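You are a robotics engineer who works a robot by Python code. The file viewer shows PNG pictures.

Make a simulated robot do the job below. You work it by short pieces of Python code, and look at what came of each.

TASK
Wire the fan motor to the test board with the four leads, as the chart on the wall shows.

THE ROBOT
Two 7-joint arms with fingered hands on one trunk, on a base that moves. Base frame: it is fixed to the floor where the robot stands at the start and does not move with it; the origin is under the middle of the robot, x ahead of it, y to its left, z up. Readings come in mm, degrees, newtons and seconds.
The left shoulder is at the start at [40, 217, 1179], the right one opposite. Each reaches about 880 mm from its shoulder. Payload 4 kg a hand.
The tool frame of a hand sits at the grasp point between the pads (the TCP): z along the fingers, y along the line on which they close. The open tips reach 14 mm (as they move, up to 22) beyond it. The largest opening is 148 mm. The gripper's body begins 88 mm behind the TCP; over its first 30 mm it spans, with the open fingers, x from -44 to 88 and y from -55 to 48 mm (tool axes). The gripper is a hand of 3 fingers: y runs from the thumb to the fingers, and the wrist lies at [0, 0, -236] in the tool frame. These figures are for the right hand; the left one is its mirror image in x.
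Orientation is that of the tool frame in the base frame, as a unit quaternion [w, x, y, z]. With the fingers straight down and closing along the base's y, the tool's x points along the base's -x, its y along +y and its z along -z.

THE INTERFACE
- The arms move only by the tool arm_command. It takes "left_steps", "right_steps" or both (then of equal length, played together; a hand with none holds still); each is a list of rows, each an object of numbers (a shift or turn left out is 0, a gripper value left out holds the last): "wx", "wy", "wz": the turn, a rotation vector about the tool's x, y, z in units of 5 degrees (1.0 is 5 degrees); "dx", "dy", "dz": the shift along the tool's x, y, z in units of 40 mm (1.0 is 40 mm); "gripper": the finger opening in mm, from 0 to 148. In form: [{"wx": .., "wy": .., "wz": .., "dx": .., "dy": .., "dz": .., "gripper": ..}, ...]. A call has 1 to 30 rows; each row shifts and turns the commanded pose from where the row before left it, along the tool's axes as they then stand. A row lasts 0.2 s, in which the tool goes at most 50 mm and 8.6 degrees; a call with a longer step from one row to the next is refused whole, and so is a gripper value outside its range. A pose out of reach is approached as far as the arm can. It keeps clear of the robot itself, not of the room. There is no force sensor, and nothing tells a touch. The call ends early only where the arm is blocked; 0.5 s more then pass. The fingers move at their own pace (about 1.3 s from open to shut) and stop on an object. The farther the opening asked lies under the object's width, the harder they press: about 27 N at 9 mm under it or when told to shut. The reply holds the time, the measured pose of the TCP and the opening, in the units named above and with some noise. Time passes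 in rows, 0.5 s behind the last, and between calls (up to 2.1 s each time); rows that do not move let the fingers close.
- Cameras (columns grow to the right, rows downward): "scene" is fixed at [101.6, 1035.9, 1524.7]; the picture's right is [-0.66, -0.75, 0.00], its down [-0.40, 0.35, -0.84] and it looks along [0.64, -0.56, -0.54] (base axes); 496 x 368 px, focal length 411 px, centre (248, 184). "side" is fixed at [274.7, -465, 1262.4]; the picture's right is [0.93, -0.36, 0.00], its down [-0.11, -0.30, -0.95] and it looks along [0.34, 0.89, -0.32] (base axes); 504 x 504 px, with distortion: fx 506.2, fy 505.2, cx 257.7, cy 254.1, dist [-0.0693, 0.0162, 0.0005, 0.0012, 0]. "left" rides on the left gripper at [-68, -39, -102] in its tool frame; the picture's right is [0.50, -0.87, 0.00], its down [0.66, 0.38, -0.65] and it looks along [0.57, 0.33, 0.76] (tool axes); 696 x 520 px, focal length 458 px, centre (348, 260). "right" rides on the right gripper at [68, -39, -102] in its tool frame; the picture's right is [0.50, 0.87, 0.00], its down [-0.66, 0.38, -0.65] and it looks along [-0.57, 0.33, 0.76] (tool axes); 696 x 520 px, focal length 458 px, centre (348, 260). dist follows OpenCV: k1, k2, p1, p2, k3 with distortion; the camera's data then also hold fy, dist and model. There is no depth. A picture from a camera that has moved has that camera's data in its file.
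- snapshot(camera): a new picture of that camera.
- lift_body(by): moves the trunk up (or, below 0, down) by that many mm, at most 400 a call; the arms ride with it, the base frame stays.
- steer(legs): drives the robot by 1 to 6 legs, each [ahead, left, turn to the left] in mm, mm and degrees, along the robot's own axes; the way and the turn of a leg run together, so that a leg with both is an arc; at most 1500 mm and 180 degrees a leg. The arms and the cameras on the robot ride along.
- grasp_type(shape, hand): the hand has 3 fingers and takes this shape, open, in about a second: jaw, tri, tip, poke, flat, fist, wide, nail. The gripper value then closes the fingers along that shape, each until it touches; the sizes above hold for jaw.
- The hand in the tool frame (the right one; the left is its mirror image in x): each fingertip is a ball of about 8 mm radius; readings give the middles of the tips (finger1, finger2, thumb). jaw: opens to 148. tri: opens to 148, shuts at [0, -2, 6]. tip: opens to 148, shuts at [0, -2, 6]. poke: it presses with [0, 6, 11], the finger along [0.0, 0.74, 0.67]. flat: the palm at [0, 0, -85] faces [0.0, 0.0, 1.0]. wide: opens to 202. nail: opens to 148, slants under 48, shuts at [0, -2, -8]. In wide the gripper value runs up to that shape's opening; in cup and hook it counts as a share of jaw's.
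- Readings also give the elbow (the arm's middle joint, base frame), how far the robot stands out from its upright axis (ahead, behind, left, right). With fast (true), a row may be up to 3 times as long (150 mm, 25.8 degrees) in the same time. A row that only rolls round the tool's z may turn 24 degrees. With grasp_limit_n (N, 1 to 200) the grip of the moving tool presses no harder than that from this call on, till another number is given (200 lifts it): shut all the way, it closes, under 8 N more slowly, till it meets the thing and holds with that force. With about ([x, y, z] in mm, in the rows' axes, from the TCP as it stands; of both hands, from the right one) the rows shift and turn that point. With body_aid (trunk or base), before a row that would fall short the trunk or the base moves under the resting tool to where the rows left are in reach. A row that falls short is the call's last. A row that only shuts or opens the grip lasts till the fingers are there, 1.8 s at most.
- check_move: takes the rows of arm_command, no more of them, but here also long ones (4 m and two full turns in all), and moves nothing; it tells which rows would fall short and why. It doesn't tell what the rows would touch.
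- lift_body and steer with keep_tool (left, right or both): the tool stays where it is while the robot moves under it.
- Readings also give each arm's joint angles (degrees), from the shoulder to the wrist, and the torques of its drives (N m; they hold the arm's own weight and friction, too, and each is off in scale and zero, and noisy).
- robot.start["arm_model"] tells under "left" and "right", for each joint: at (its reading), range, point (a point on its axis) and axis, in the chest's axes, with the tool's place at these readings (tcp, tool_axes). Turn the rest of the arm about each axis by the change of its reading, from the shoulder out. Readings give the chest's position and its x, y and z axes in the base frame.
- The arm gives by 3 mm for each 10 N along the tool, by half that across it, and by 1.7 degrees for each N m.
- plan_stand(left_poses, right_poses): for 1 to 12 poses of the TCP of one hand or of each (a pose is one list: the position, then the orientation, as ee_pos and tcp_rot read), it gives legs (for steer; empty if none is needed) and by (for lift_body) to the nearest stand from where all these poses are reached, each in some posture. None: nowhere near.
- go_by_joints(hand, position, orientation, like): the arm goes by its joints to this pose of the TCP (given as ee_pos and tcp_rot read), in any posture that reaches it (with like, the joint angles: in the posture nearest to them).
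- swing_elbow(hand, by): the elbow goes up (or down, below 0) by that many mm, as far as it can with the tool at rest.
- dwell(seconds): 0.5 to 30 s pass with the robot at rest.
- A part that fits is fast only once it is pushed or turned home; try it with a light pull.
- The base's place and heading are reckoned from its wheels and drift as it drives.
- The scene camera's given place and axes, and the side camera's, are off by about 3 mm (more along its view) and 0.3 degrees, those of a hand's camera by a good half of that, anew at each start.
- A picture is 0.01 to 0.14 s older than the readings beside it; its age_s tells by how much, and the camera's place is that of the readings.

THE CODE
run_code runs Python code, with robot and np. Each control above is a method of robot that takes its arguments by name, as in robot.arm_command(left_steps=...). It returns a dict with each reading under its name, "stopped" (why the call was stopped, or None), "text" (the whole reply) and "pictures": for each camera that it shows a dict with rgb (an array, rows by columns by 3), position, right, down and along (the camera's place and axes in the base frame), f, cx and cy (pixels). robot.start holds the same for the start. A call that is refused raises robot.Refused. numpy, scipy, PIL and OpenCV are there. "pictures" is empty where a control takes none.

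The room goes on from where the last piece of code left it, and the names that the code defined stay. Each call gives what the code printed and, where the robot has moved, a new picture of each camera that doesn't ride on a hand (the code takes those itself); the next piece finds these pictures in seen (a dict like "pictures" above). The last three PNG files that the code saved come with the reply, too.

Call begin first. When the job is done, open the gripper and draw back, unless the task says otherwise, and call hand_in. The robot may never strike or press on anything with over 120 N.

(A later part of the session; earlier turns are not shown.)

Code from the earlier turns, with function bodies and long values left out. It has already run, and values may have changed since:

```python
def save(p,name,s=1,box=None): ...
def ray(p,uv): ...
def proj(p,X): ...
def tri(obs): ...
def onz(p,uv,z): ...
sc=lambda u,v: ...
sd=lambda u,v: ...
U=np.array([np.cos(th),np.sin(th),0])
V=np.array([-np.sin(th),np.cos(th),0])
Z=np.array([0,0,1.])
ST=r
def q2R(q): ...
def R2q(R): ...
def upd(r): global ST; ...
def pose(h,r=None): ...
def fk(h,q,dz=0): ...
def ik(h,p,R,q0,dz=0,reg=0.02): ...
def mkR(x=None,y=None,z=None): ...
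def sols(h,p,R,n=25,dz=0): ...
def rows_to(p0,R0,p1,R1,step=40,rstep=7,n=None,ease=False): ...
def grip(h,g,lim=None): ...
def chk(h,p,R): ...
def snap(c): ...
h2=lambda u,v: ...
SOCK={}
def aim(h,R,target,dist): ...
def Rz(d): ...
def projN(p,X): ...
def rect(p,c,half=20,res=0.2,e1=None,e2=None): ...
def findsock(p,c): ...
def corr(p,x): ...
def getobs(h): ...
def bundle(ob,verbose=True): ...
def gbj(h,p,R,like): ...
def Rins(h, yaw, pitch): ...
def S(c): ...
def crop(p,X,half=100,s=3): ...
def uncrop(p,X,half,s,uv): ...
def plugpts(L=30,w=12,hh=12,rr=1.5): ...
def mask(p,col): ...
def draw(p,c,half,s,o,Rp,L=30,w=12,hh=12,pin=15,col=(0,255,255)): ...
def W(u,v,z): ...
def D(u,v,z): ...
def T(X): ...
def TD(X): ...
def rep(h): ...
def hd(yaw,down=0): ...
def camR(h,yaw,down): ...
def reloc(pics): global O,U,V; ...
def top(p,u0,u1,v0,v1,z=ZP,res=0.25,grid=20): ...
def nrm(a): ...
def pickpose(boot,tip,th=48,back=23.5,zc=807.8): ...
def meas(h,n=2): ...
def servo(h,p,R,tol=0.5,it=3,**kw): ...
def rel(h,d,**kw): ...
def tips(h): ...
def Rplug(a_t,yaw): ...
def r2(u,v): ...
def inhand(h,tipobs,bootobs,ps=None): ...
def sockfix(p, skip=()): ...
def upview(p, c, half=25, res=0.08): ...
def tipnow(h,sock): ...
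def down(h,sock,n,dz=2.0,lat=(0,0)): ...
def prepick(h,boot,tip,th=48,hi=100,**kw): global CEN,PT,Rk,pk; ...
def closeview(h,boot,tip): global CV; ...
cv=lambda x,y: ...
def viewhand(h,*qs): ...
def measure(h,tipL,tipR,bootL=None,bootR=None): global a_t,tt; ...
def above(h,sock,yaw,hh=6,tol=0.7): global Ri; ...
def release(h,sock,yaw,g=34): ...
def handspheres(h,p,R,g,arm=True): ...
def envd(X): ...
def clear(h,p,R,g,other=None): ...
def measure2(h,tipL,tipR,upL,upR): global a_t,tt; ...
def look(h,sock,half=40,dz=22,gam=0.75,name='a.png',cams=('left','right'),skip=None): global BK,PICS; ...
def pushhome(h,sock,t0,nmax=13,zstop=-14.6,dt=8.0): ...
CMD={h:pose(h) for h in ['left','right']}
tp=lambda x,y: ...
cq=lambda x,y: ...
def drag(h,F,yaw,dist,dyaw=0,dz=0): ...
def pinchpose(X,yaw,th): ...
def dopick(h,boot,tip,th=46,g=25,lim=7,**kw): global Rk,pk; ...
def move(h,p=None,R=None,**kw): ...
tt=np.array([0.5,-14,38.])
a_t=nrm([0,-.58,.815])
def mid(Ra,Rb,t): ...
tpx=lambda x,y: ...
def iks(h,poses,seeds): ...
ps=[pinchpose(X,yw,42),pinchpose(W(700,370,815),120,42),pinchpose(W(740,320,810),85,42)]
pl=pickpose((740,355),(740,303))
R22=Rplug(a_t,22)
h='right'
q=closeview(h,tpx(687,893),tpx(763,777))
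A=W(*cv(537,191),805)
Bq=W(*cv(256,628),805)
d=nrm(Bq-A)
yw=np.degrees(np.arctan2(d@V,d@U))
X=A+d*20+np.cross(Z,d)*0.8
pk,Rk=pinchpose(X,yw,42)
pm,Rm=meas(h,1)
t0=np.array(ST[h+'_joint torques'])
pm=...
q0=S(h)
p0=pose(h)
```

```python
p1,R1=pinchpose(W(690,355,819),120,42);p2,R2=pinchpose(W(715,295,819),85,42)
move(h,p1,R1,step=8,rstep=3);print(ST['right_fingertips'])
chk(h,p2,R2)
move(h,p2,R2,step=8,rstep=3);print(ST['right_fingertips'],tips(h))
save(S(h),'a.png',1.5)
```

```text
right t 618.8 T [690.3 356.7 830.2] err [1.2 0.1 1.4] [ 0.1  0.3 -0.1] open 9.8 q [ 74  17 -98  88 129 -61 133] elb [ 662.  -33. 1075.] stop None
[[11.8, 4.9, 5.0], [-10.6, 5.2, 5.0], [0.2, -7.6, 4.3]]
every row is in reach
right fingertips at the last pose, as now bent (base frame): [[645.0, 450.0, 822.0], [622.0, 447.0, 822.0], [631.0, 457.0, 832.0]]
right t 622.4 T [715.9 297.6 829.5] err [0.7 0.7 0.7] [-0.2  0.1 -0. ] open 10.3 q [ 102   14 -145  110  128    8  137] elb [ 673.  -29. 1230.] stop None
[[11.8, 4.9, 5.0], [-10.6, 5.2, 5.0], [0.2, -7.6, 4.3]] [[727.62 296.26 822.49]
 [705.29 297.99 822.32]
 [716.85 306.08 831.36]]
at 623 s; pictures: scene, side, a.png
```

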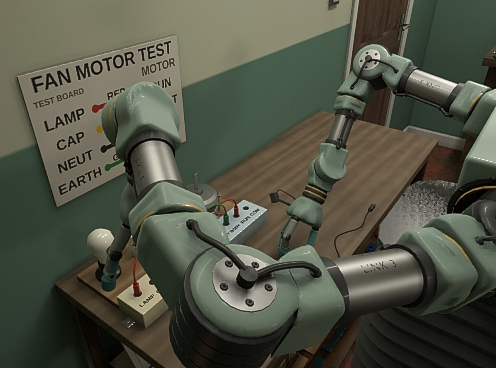

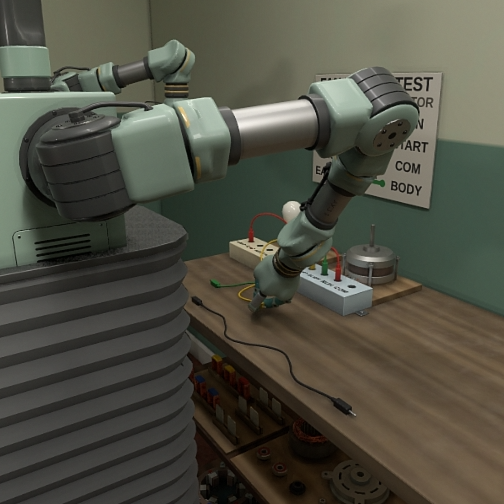

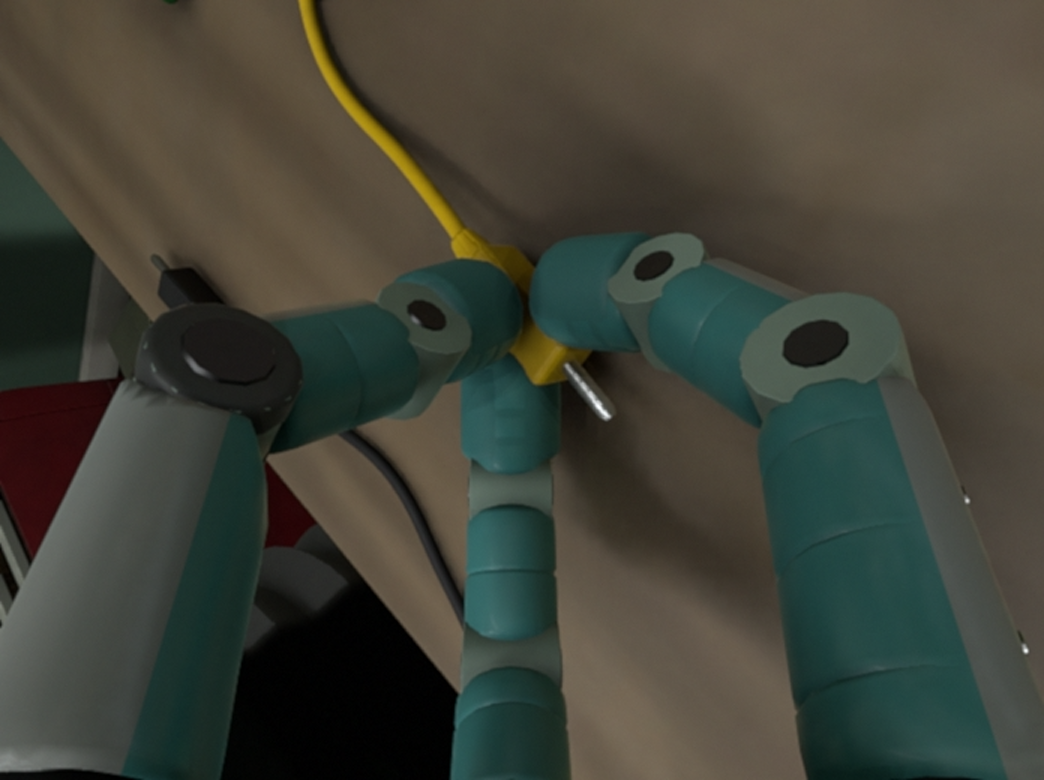

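```python
rel(h,-Z*12.5,step=3);print(tips(h))
grip(h,34,200)
rel(h,Z*25,step=6,quiet=True);rel(h,Z*130+D(0,-60,0),step=25)
grip(h,120)
gbj('right',W(720,60,1050),camR('right',30,50),[96,35,-85,105,148,-125,30])
R=camR('left',-10,70);move('left',aim('left',R,W(730,380,805),360),R);upd(robot.dwell(seconds=0.5));t2=S('left')
save(top(t2,590,950,220,660,res=0.35),'a.png')
```

```text
right t 623.9 T [716.8 298.4 817.6] err [1.6 1.5 1.3] [-0.1  0.3 -0.1] open 10.3 q [ 101   14 -145  109  128    8  137] elb [ 675.  -26. 1219.] stop None
[[728.51 297.07 810.56]
 [706.17 298.82 810.45]
 [717.77 306.9  819.46]]
right open 38.1 [[23.9, 12.3, 4.9], [-24.4, 11.9, 5.5], [-0.6, -24.7, 5.6]]
right t 628.8 T [713.7 236.4 968.9] err [-1.5 -0.6 -2.4] [ 0.2  0.2 -0.1] open 34.0 q [ 119   32 -138  120  136  -14  143] elb [ 611. -127. 1315.] stop None
right open 117.7 [[59.1, 33.6, 5.9], [-59.4, 34.0, 6.5], [-0.4, -68.6, 5.9]]
ik [  99.   43.  -81.  112.  148. -128.   26.] 0.0
right t 634.4 T [ 720.3   60.7 1049.6] err [ 0.3  0.7 -0.4] [-0.   0.1  0.1] open 117.7 q [ 101   44  -84  113  147 -125   24] elb [ 596. -186. 1234.] stop None
left t 636.8 T [ 643.9  392.9 1016.8] err [-1.6 -2.2 -3.4] [-0.2  0.2 -0. ] open 147.0 q [ 114   29 -111  111  157 -101   34] elb [ 624.  632. 1304.] stop None
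at 637 s; pictures: scene, side, a.png
```

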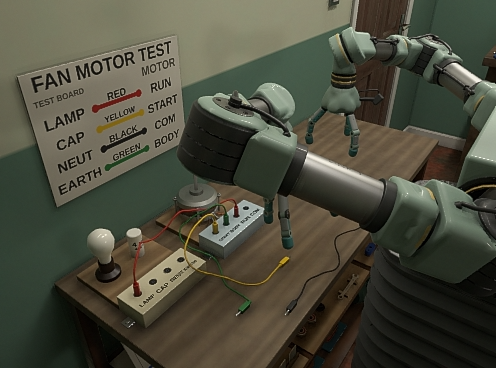

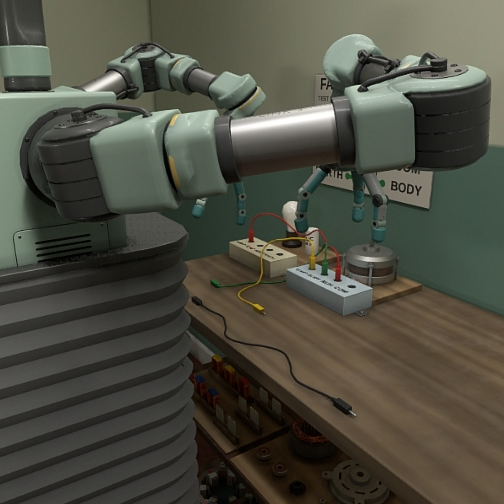

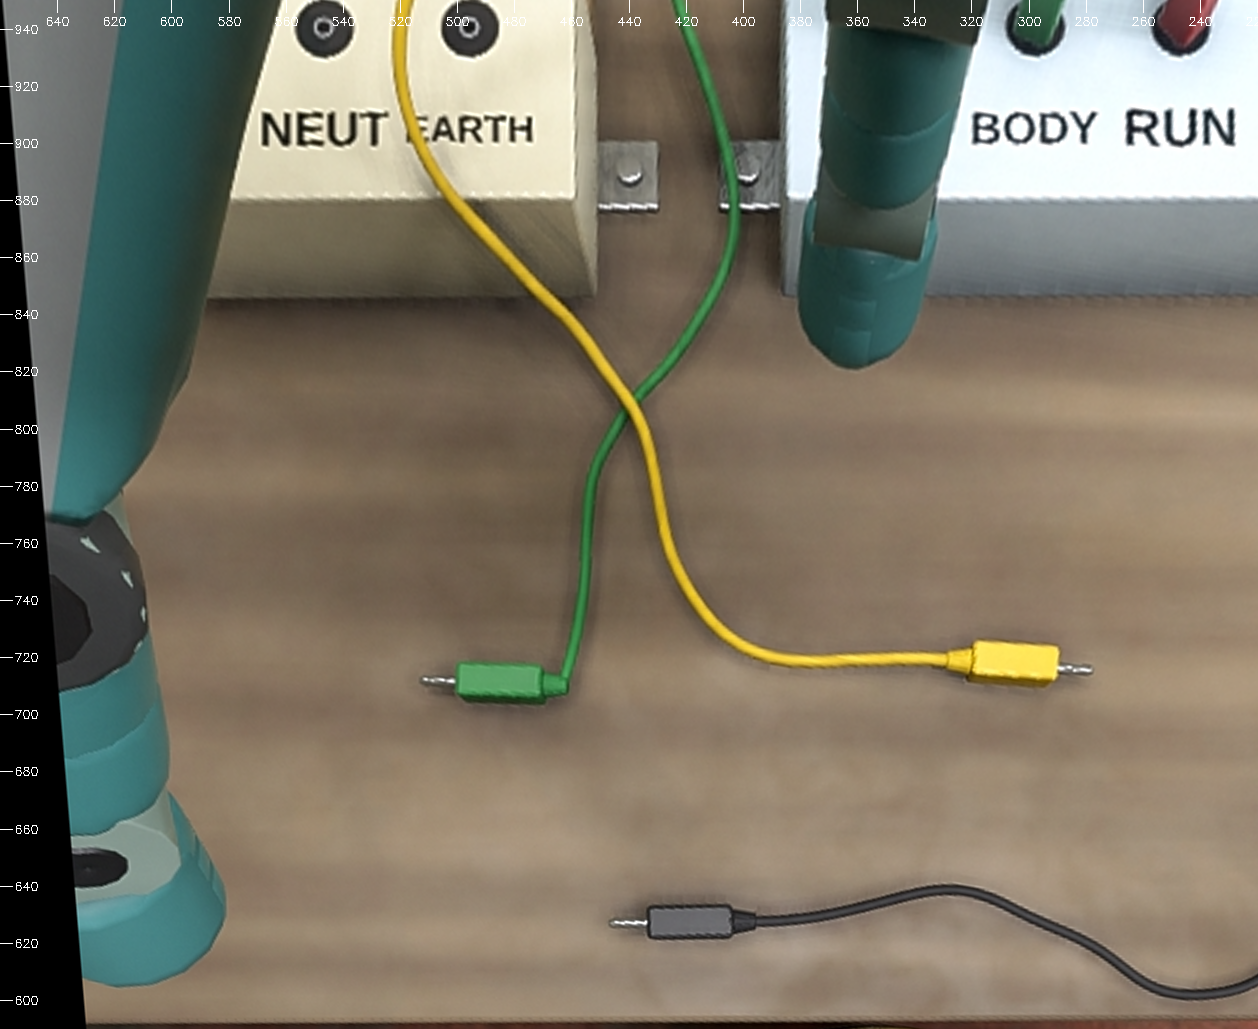

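```python
b_,t_=tpx(947,660),tpx(1093,669)
pk,Rk=pickpose(b_,t_,45)
move('left',W(700,400,1000),mkR(x=V,z=-Z),g=36)
chk('left',pk+Z*90,Rk)
q=prepick('left',b_,t_,th=45,hi=90)
clear('left',pk,Rk,25)
```

```text
left t 640.7 T [701.2 401.  996.5] err [ 1.2  1.  -3.5] [ 0.   0.2 -0.3] open 36.2 q [ 126   28 -127  118  132  -72   94] elb [ 601.  629. 1359.] stop None
every row is in reach
left fingertips at the last pose, as now bent (base frame): [[653.0, 473.0, 891.0], [609.0, 466.0, 891.0], [636.0, 442.0, 919.0]]
left t 644.1 T [719.4 314.3 902.5] err [ 1.4  1.3 -5.2] [-0.   0.2 -0.1] open 36.2 q [  98   41 -122  111  134  -31  132] elb [ 612.  702. 1199.] stop None
left t 645.4 T [718.9 313.8 839.9] err [ 0.8  0.8 -1.8] [-0.3  0.  -0. ] open 36.2 q [  88   40 -121  106  131  -27  127] elb [ 616.  696. 1155.] stop None
left [718. 313. 818.] {'table': (-2.8, 'f30')}
at 646 s; pictures: scene, side, a.png
```

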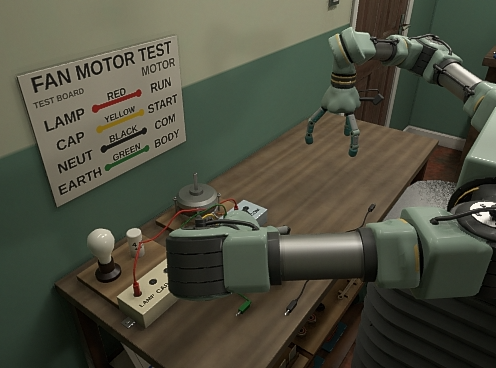

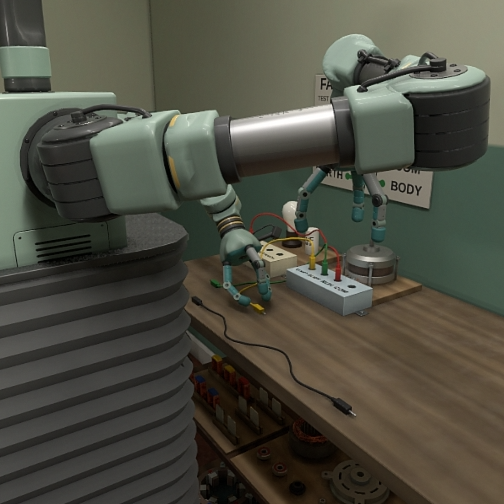

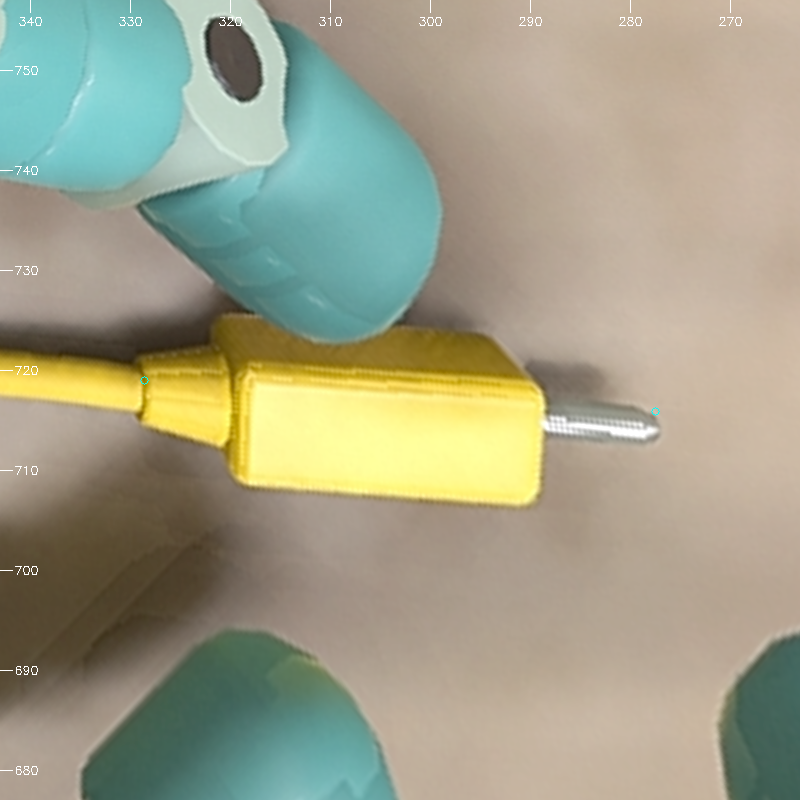

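```python
dopick('left',cv(140,389),cv(660,426),th=45)
tt=np.array([-0.5,-14,38.]);a_t=nrm([0,-.6,.8])
for yaw in [35,22,10]:
    Ri=Rplug(a_t,yaw);clear('left',SOCK['CAP']-Z*14-Ri@tt,Ri,14)
YAW=20;Ri=Rplug(a_t,YAW);chk('left',SOCK['CAP']+Z*40+D(-40,0,0)-Ri@tt,Ri)
for yaw,dn,ds in [(90,30,350),(95,30,350),(90,30,380),(85,30,360)]:
    R=camR('right',yaw,dn);clear('right',aim('right',R,SOCK['CAP']+Z*20,ds),R,110,('left',SOCK['CAP']+Z*10-Ri@tt,Ri,16))
```

```text
left open 23.5 [[-15.2, 8.9, 4.7], [15.9, 8.9, 4.9], [0.8, -18.7, 6.4]]
left t 648.7 T [718.1 312.4 832.9] err [ 1.8  0.5 -4.1] [ 0.   0.2 -0. ] open 24.4 q [  88   39 -122  106  130  -27  127] elb [ 618.  690. 1150.] stop None
servo left 1 res [ 1.92 -0.96  1.2 ] [-0.11 -0.03 -0.43] q [  86   39 -120  105  131  -28  125] elb [ 619.  690. 1143.]
[ 1.45 -1.67  5.3 ] [811.99 811.22] [15.62, 0.33, 6.67, 0.27, 0.18, 0.26, -0.18]
[-1.14 -0.47  2.2 ] [808.89 808.12] [15.6, 0.73, 6.03, 0.6, 0.19, 0.28, -0.12]
[-0.96 -0.1   2.8 ] [809.49 808.72] [14.58, -0.39, 6.32, -0.08, 0.22, -0.02, -0.18]
[0.13 0.17 1.8 ] [810.12 810.05] [13.11, 0.21, 5.16, -0.5, 0.09, -0.14, -0.16]
[0.13 0.17 2.  ] [809.04 809.97] [12.1, 0.75, 3.33, -1.52, -0.29, -0.34, -0.14]
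[ 0.49 -0.02  2.1 ] [809.17 808.2 ] [10.82, 0.67, 1.79, -2.03, -0.59, -0.63, -0.11]
left open 7.4 [[-12.1, 2.7, 6.4], [11.3, 3.4, 6.0], [-0.2, -9.1, 5.5]]
[-0.98  0.72 -2.5 ] [808.83 808.51 817.8 ] [13.27, -0.36, 4.39, -0.04, -0.01, -0.32, -0.13]
[-0.24  0.35  0.8 ] [810.85 811.24 821.63] [[-11.4, 4.7, 6.1], [12.1, 3.9, 6.4], [0.2, -8.2, 3.8]] [16.1, 0.38, 6.75, 0.23, 0.28, 0.15, -0.13]
left t 662.4 T [717.6 313.4 846.8] err [ 2.2 -0.3 -5.5] [-0.2  0.2 -0. ] open 6.8 q [  89   40 -120  107  131  -29  128] elb [ 615.  696. 1156.] stop None
[[-11.4, 4.7, 6.1], [10.8, 3.8, 6.7], [0.2, -8.2, 3.8]]
left [893. 567. 869.] {'table': (44.1, 'f-90'), 'box2': (-0.6, 'f-90'), 'LAMP': (11.7, 'f30')}
left [892. 570. 869.] {'table': (44.1, 'f-90'), 'box2': (-0.6, 'f-90'), 'LAMP': (5.5, 'f30')}
left [891. 572. 869.] {'table': (44.1, 'f-90'), 'box2': (-0.6, 'f-90'), 'LAMP': (1.0, 'f30')}
every row is in reach
left fingertips at the last pose, as now bent (base frame): [[718.0, 739.0, 917.0], [706.0, 758.0, 917.0], [703.0, 742.0, 912.0]]
right [903. 378. 969.] {'motor': (45.9, 'f-90'), 'other': (57.9, 'f150/cam')}
ik fail right 9.67473479767395
right [920. 379. 969.] {'motor': (42.1, 'f-90')}
right [903. 352. 984.] {'motor': (54.5, 'f-90')}
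right [885. 370. 974.] {'motor': (54.9, 'f-90'), 'other': (51.2, 'f150/cam')}
at 662 s; pictures: scene, side, a.png
```

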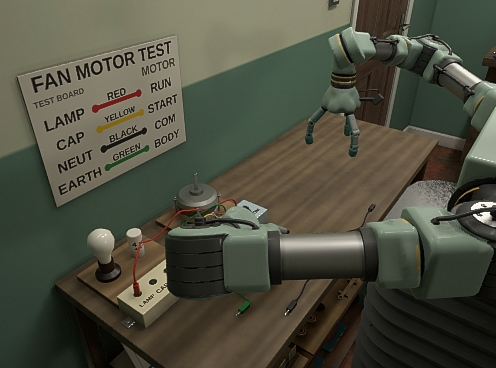

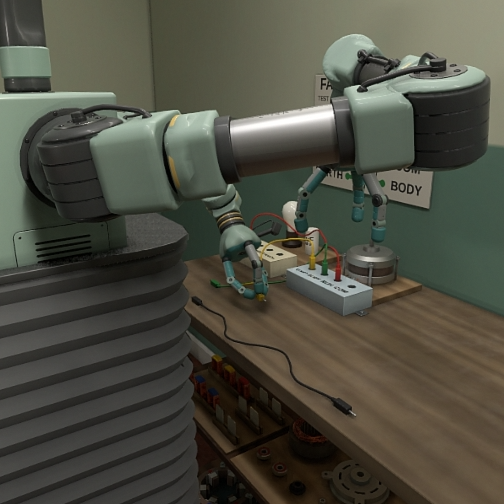

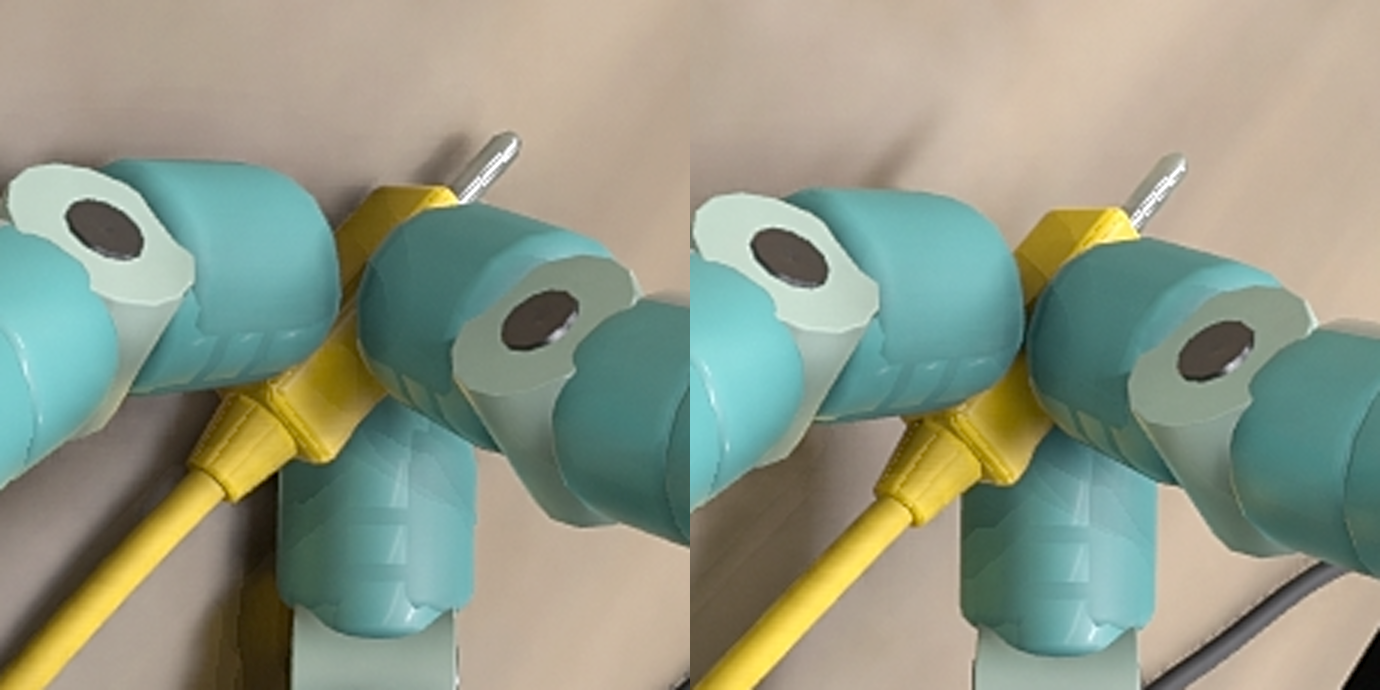

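```python
YAW=24;Ri=Rplug(a_t,YAW)
move('left',W(715,380,900),mid(Rk,Ri,.3),step=15,rstep=5);print(ST['left_fingertips'])
move('left',W(730,500,935),mid(Rk,Ri,.8),step=15,rstep=5);print(ST['left_fingertips'])
move('left',W(790,575,945),Ri,step=15,rstep=5);print(ST['left_fingertips'])
move('left',SOCK['CAP']+Z*40+D(-45,0,0)-Ri@tt,Ri,step=12);print(ST['left_fingertips'])
R=camR('right',88,30);p=aim('right',R,SOCK['CAP']+Z*20,370)
move('right',W(820,250,1060),camR('right',70,40),g=120)
move('right',p+Z*25,R);upd(robot.dwell(seconds=0.5))
r1=S('right');save(r1['rgb'][::-1,::-1],'b.png',2);save(S('left'),'a.png',1.5)
```

```text
left t 664.2 T [716.7 381.4 896.1] err [ 1.7  1.4 -3.9] [ 0.1  0.2 -0. ] open 6.8 q [ 108   40 -128  117  112  -45  144] elb [ 607.  698. 1255.] stop None
[[-11.4, 4.7, 6.1], [12.5, 4.4, 6.2], [0.2, -8.2, 3.8]]
left t 666.7 T [730.6 499.4 932.3] err [ 0.6 -0.6 -2.7] [0.1 0.1 0.2] open 6.8 q [ 114   44 -127  133   90  -83  154] elb [ 581.  715. 1272.] stop None
[[-11.4, 4.7, 6.1], [12.5, 4.4, 6.2], [0.2, -8.2, 3.8]]
left t 669.0 T [792.  576.9 941.2] err [ 2.   1.9 -3.8] [0.1 0.3 0.2] open 6.8 q [ 108   53 -123  128   77  -92  136] elb [ 554.  753. 1234.] stop None
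[[-11.4, 4.7, 6.1], [12.5, 4.4, 6.2], [0.2, -8.2, 3.8]]
left t 670.7 T [848.2 570.6 920.3] err [ 1.3  1.4 -2.7] [0.1 0.3 0.2] open 6.8 q [ 102   48 -120  115   74  -85  128] elb [ 582.  733. 1221.] stop None
[[-11.4, 4.7, 6.1], [11.2, 3.8, 6.0], [0.2, -8.2, 3.8]]
right t 672.7 T [ 821.7  251.9 1062.3] err [1.7 1.9 2.3] [-0.2 -0.1  0.1] open 117.7 q [  90   14  -66   83  134 -131  -14] elb [ 680.  -11. 1189.] stop None
right t 674.0 T [ 896.9  361.4 1006.3] err [1.4 0.5 2.5] [-0.2 -0.1  0.1] open 117.7 q [  82   -8  -49   45  107 -121  -61] elb [ 676.  120. 1146.] stop None
at 675 s; pictures: scene, side, b.png, a.png
```

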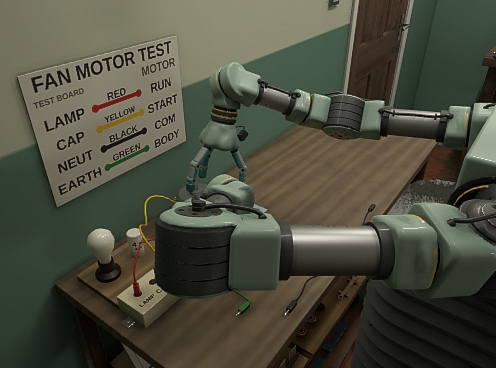

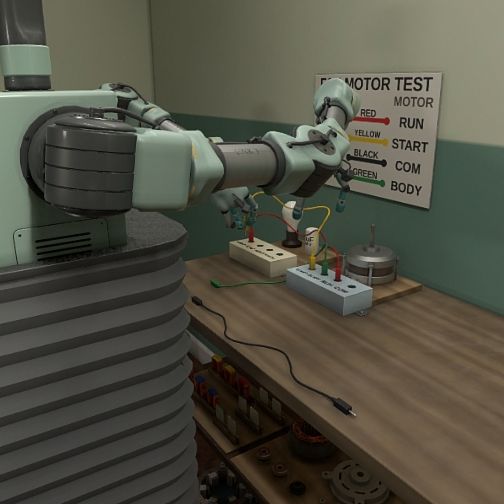

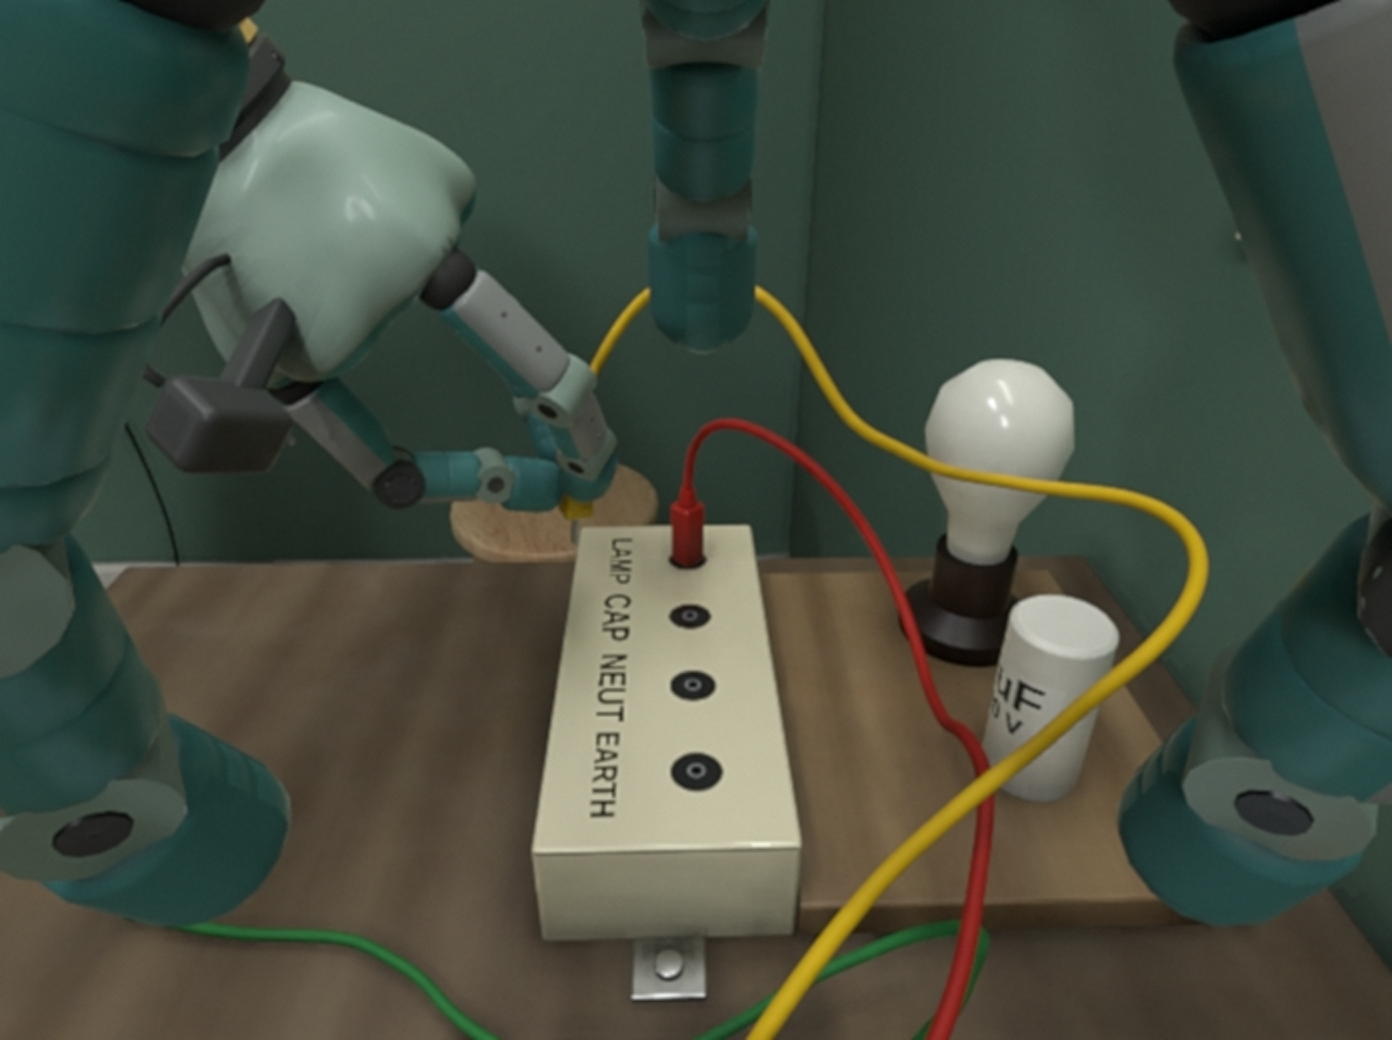

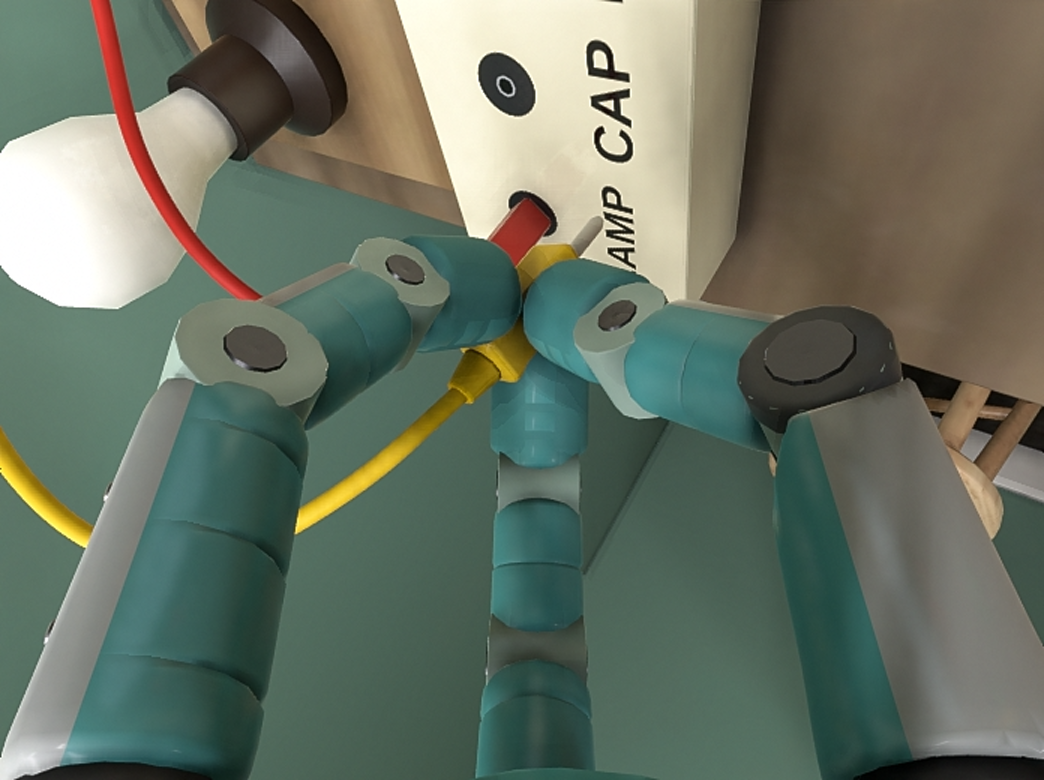

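```python
move('left',SOCK['CAP']+Z*30+D(-15,0,0)-Ri@tt,Ri,step=8,quiet=True)
move('left',SOCK['CAP']+Z*22-Ri@tt,Ri,step=6);print(ST['left_fingertips'])
rel('right',D(-10,10,-12));upd(robot.dwell(seconds=0.5))
look('left','CAP',half=40,dz=42)
```

```text
left t 677.5 T [892.5 569.4 902.7] err [ 0.6  0.2 -2.3] [-0.   0.4  0.2] open 6.9 q [  98   43 -118  104   73  -80  122] elb [ 601.  713. 1207.] stop None
[[-11.4, 4.7, 6.1], [11.2, 3.8, 6.0], [0.2, -8.2, 3.8]]
right t 678.9 T [886.4 372.  995. ] err [0.9 1.2 3.2] [-0.1 -0.2  0.1] open 117.7 q [  80   -8  -50   50  107 -120  -58] elb [ 679.  118. 1135.] stop None
fix ['CAP'] [ 0.13 -0.29 -0.11  0.03  0.01 -0.  ] chi 0.4
fix ['EARTH', 'NEUT', 'CAP'] [ 0.39 -0.15 -0.28 -0.03  0.    0.05] chi 3.1
at 679 s; pictures: scene, side, a.png
```

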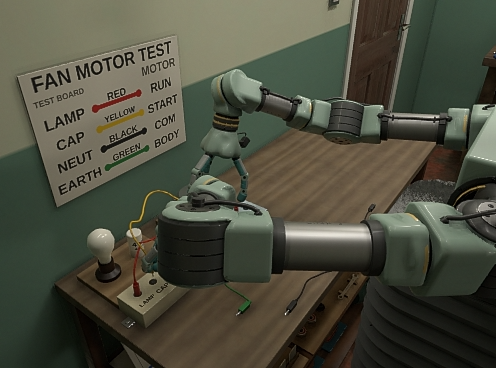

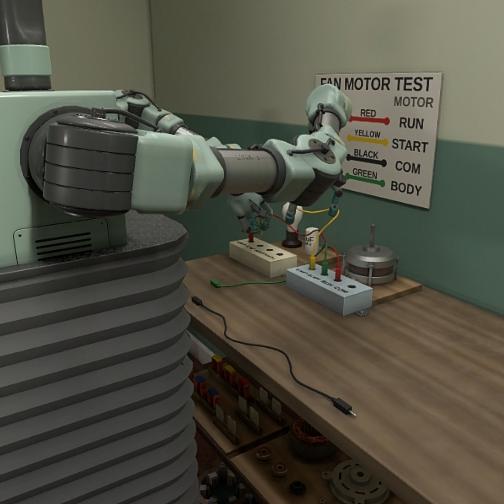

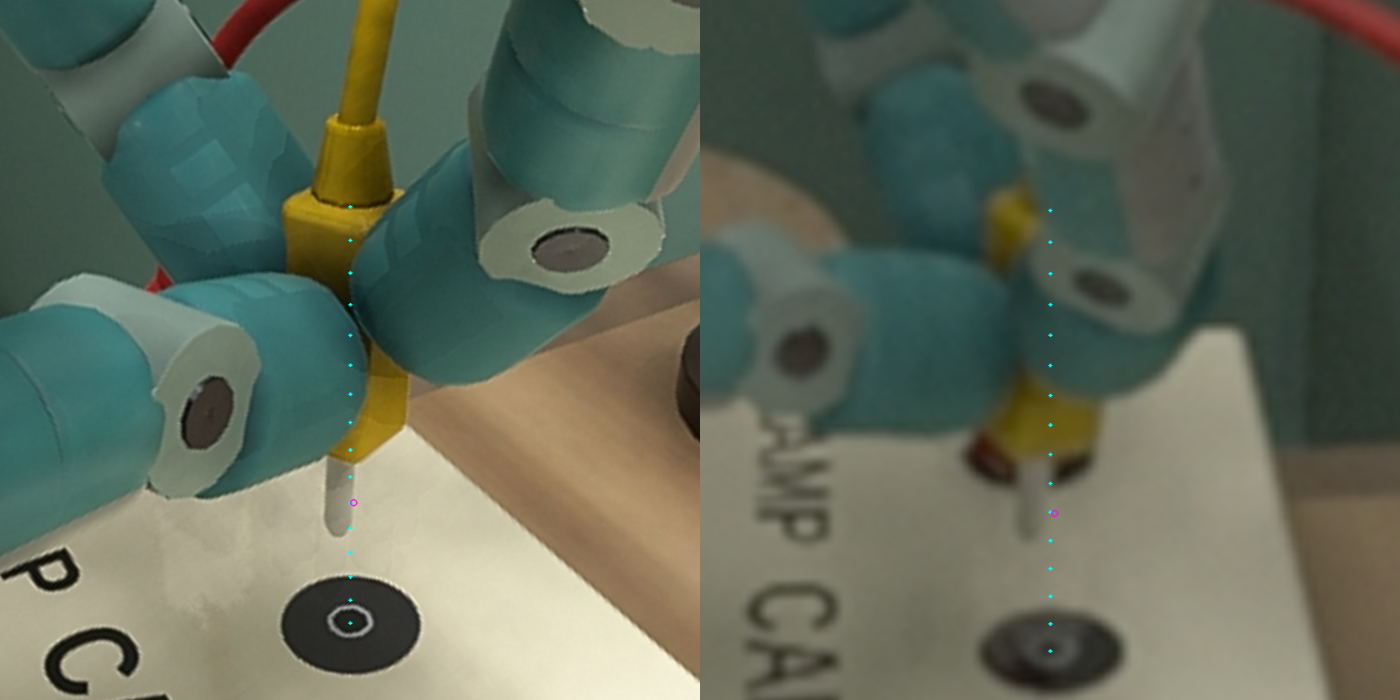

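```python
measure2('left',(338,536),(1027,541),(356,122),(1037,440))
above('left','CAP',YAW,hh=5);print(ST['left_fingertips'])
clear('left',SOCK['CAP']-Z*14-Ri@tt,Ri,14)
look('left','CAP',half=25,dz=12)
```

```text
tip [899.85 571.64 861.37] [0.01 0.01] [ -0.85 -18.6   37.78] axis [ -3.41 -68.64  72.64] tilt [ -5.47  -4.48 -56.86]
servo left 2 res [ 1.9  -0.08  0.4 ] [ 0.33 -0.29 -0.19] q [  95   43 -119  107   62  -84  128] elb [ 603.  713. 1187.]
[[-11.4, 4.7, 6.1], [11.2, 3.8, 6.0], [0.2, -8.2, 3.8]]
left [891. 568. 870.] {'table': (42.3, 'f-90'), 'box2': (-2.4, 'f-90'), 'LAMP': (9.0, 'f30')}
no sockets
fix ['EARTH', 'NEUT'] [ 0.29 -0.02  0.12  0.02  0.03  0.02] chi 0.6
at 690 s; pictures: scene, side, a.png
```

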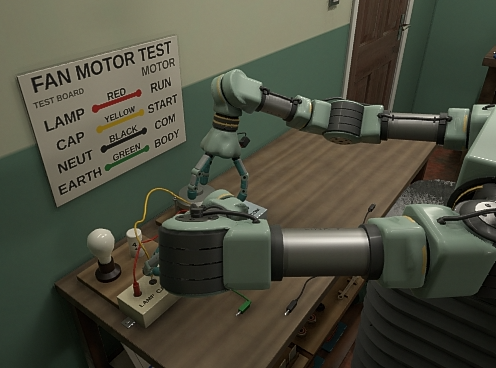

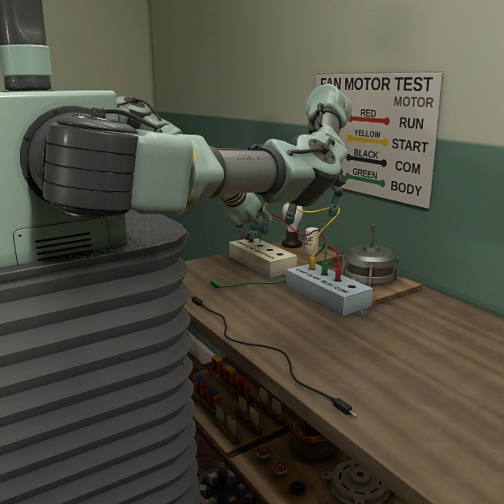

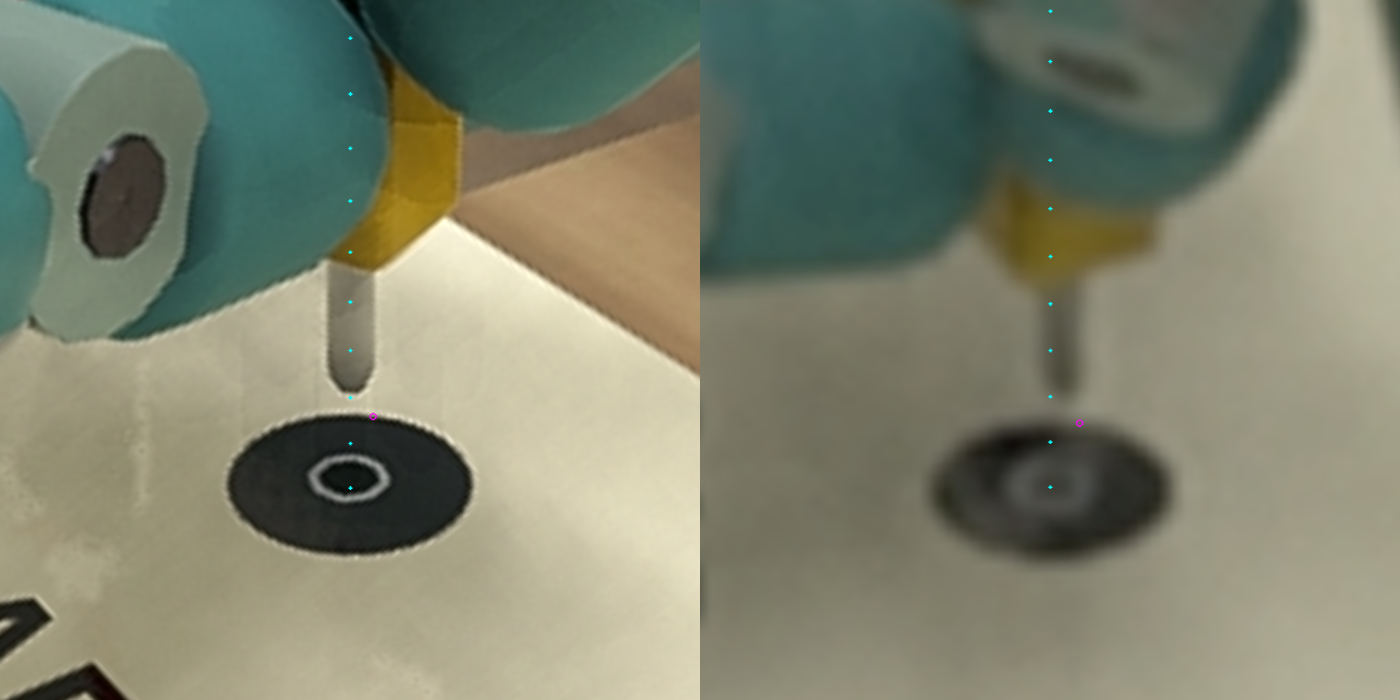

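```python
measure('left',(350,392),(1060,398))
rel('left',D(-0.5,0.3,-4.5),quiet=True,step=2.5);upd(robot.dwell(seconds=0.5));print(tipnow('left','CAP'))
look('left','CAP',half=25,dz=12)
```

```text
tip [903.51 574.56 851.48] [0.22 0.22] [  0.59 -17.98  35.9 ]
[-0.32  1.95  4.23]
no sockets
fix ['EARTH', 'NEUT'] [ 0.3  -0.01  0.12  0.01  0.03  0.02] chi 0.7
at 692 s; pictures: scene, side, a.png
```

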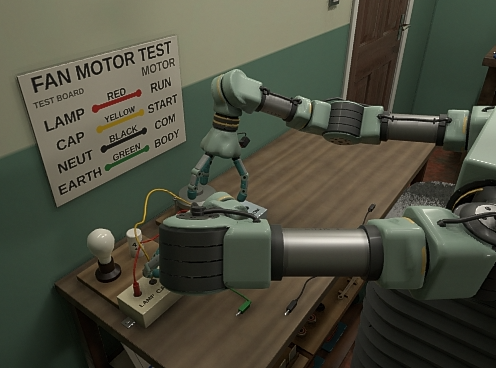

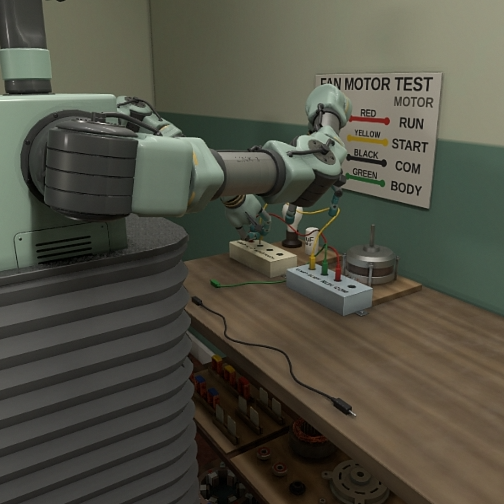

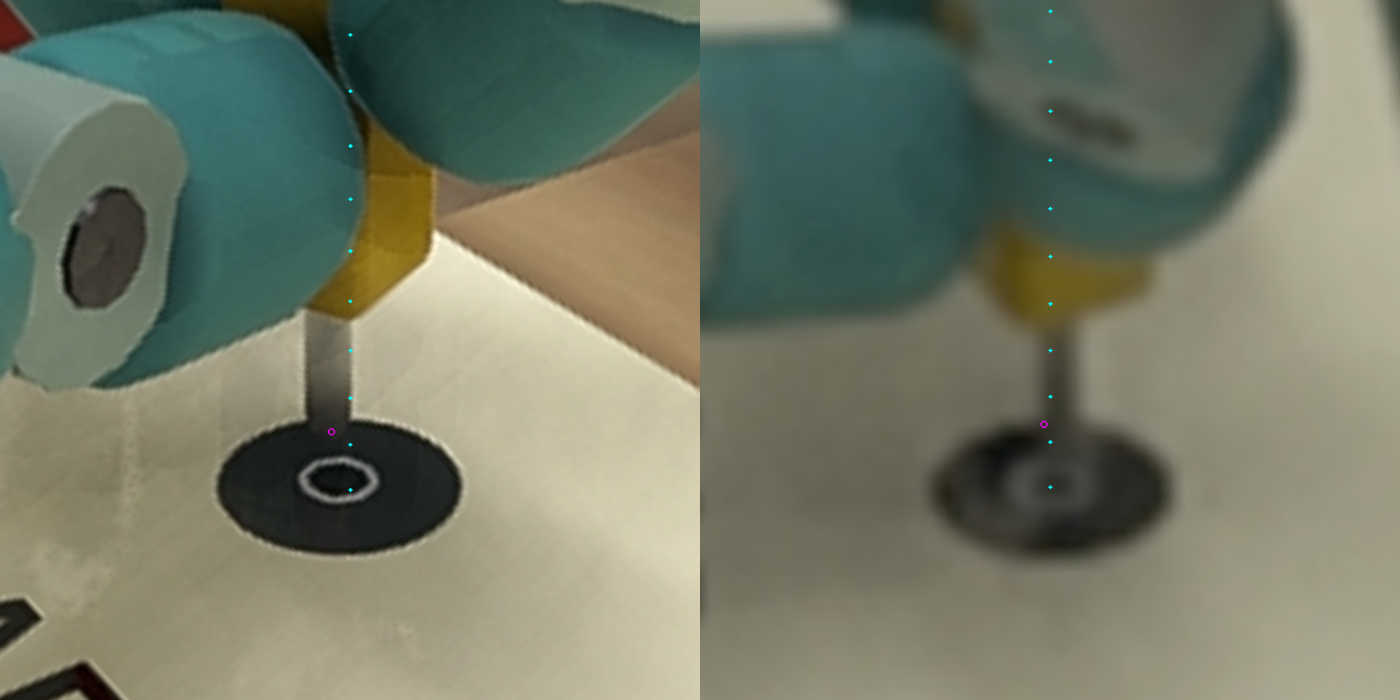

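```python
rel('left',D(-0.3,-1.9,-1.2),quiet=True,step=2.5);upd(robot.dwell(seconds=0.5));print(tipnow('left','CAP'))
look('left','CAP',half=25,dz=12)
```

```text
[0.78 0.47 2.43]
no sockets
fix ['EARTH', 'NEUT'] [0.34 0.   0.12 0.01 0.03 0.03] chi 0.9
at 693 s; pictures: scene, side, a.png
```

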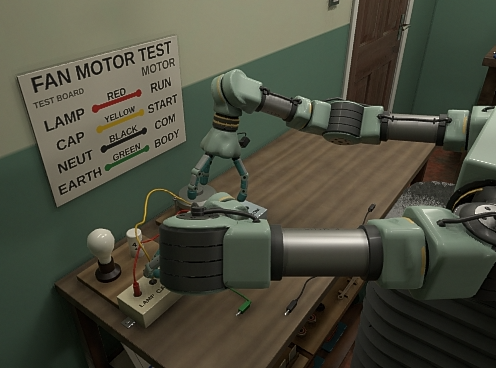

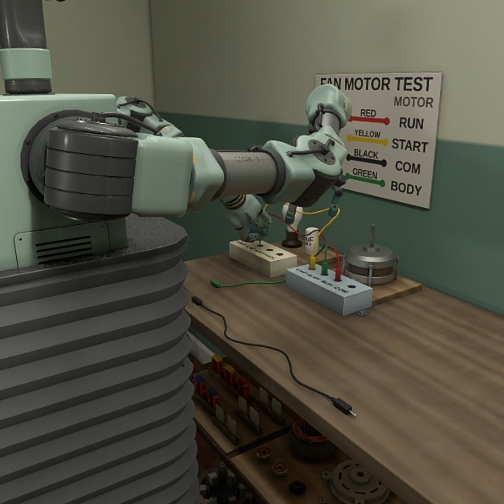

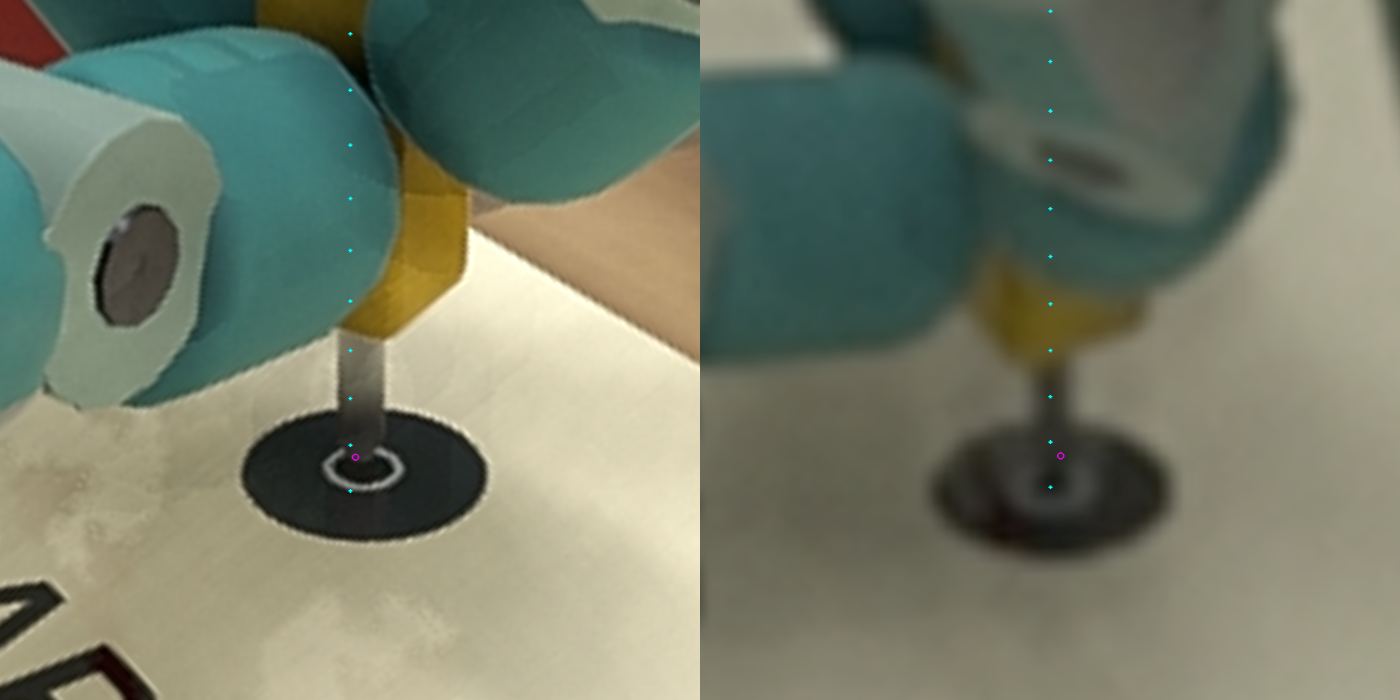

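```python
t0=ST['left_joint torques'][0];print(t0)
down('left','CAP',4,2.0,(0,-0.3))
look('left','CAP',half=25,dz=12)
```

```text
16.4
[-0.01  0.14  0.83] cmd [-1.85  0.74  3.59] [16.2, -1.42, 6.68, -1.11, -0.54, -0.44, -0.04] [[-11.4, 4.7, 6.1], [11.2, 3.8, 6.0], [0.2, -8.2, 3.8]]
[-0.81 -0.2  -1.57] cmd [-1.85  0.67  1.59] [15.53, -1.6, 6.67, -1.11, -0.41, -0.38, -0.11] [[-11.4, 4.7, 6.1], [11.2, 3.8, 6.0], [0.2, -8.2, 3.8]]
[-0.26  0.4  -2.07] cmd [-1.85  0.59 -0.41] [15.21, -0.05, 5.77, -0.63, -0.27, -0.2, -0.19] [[-11.4, 4.7, 6.1], [11.2, 3.8, 6.0], [0.2, -8.2, 3.8]]
[-0.59  1.19 -3.67] cmd [-1.85  0.52 -2.41] [14.15, -1.37, 5.56, -0.91, -0.07, -0.13, -0.06] [[-11.1, 5.6, 5.6], [11.2, 3.8, 6.0], [-0.1, -7.4, 4.5]]
no sockets
fix ['EARTH', 'NEUT'] [ 0.31 -0.02  0.19  0.02  0.01  0.03] chi 1.3
at 695 s; pictures: scene, side, a.png
```

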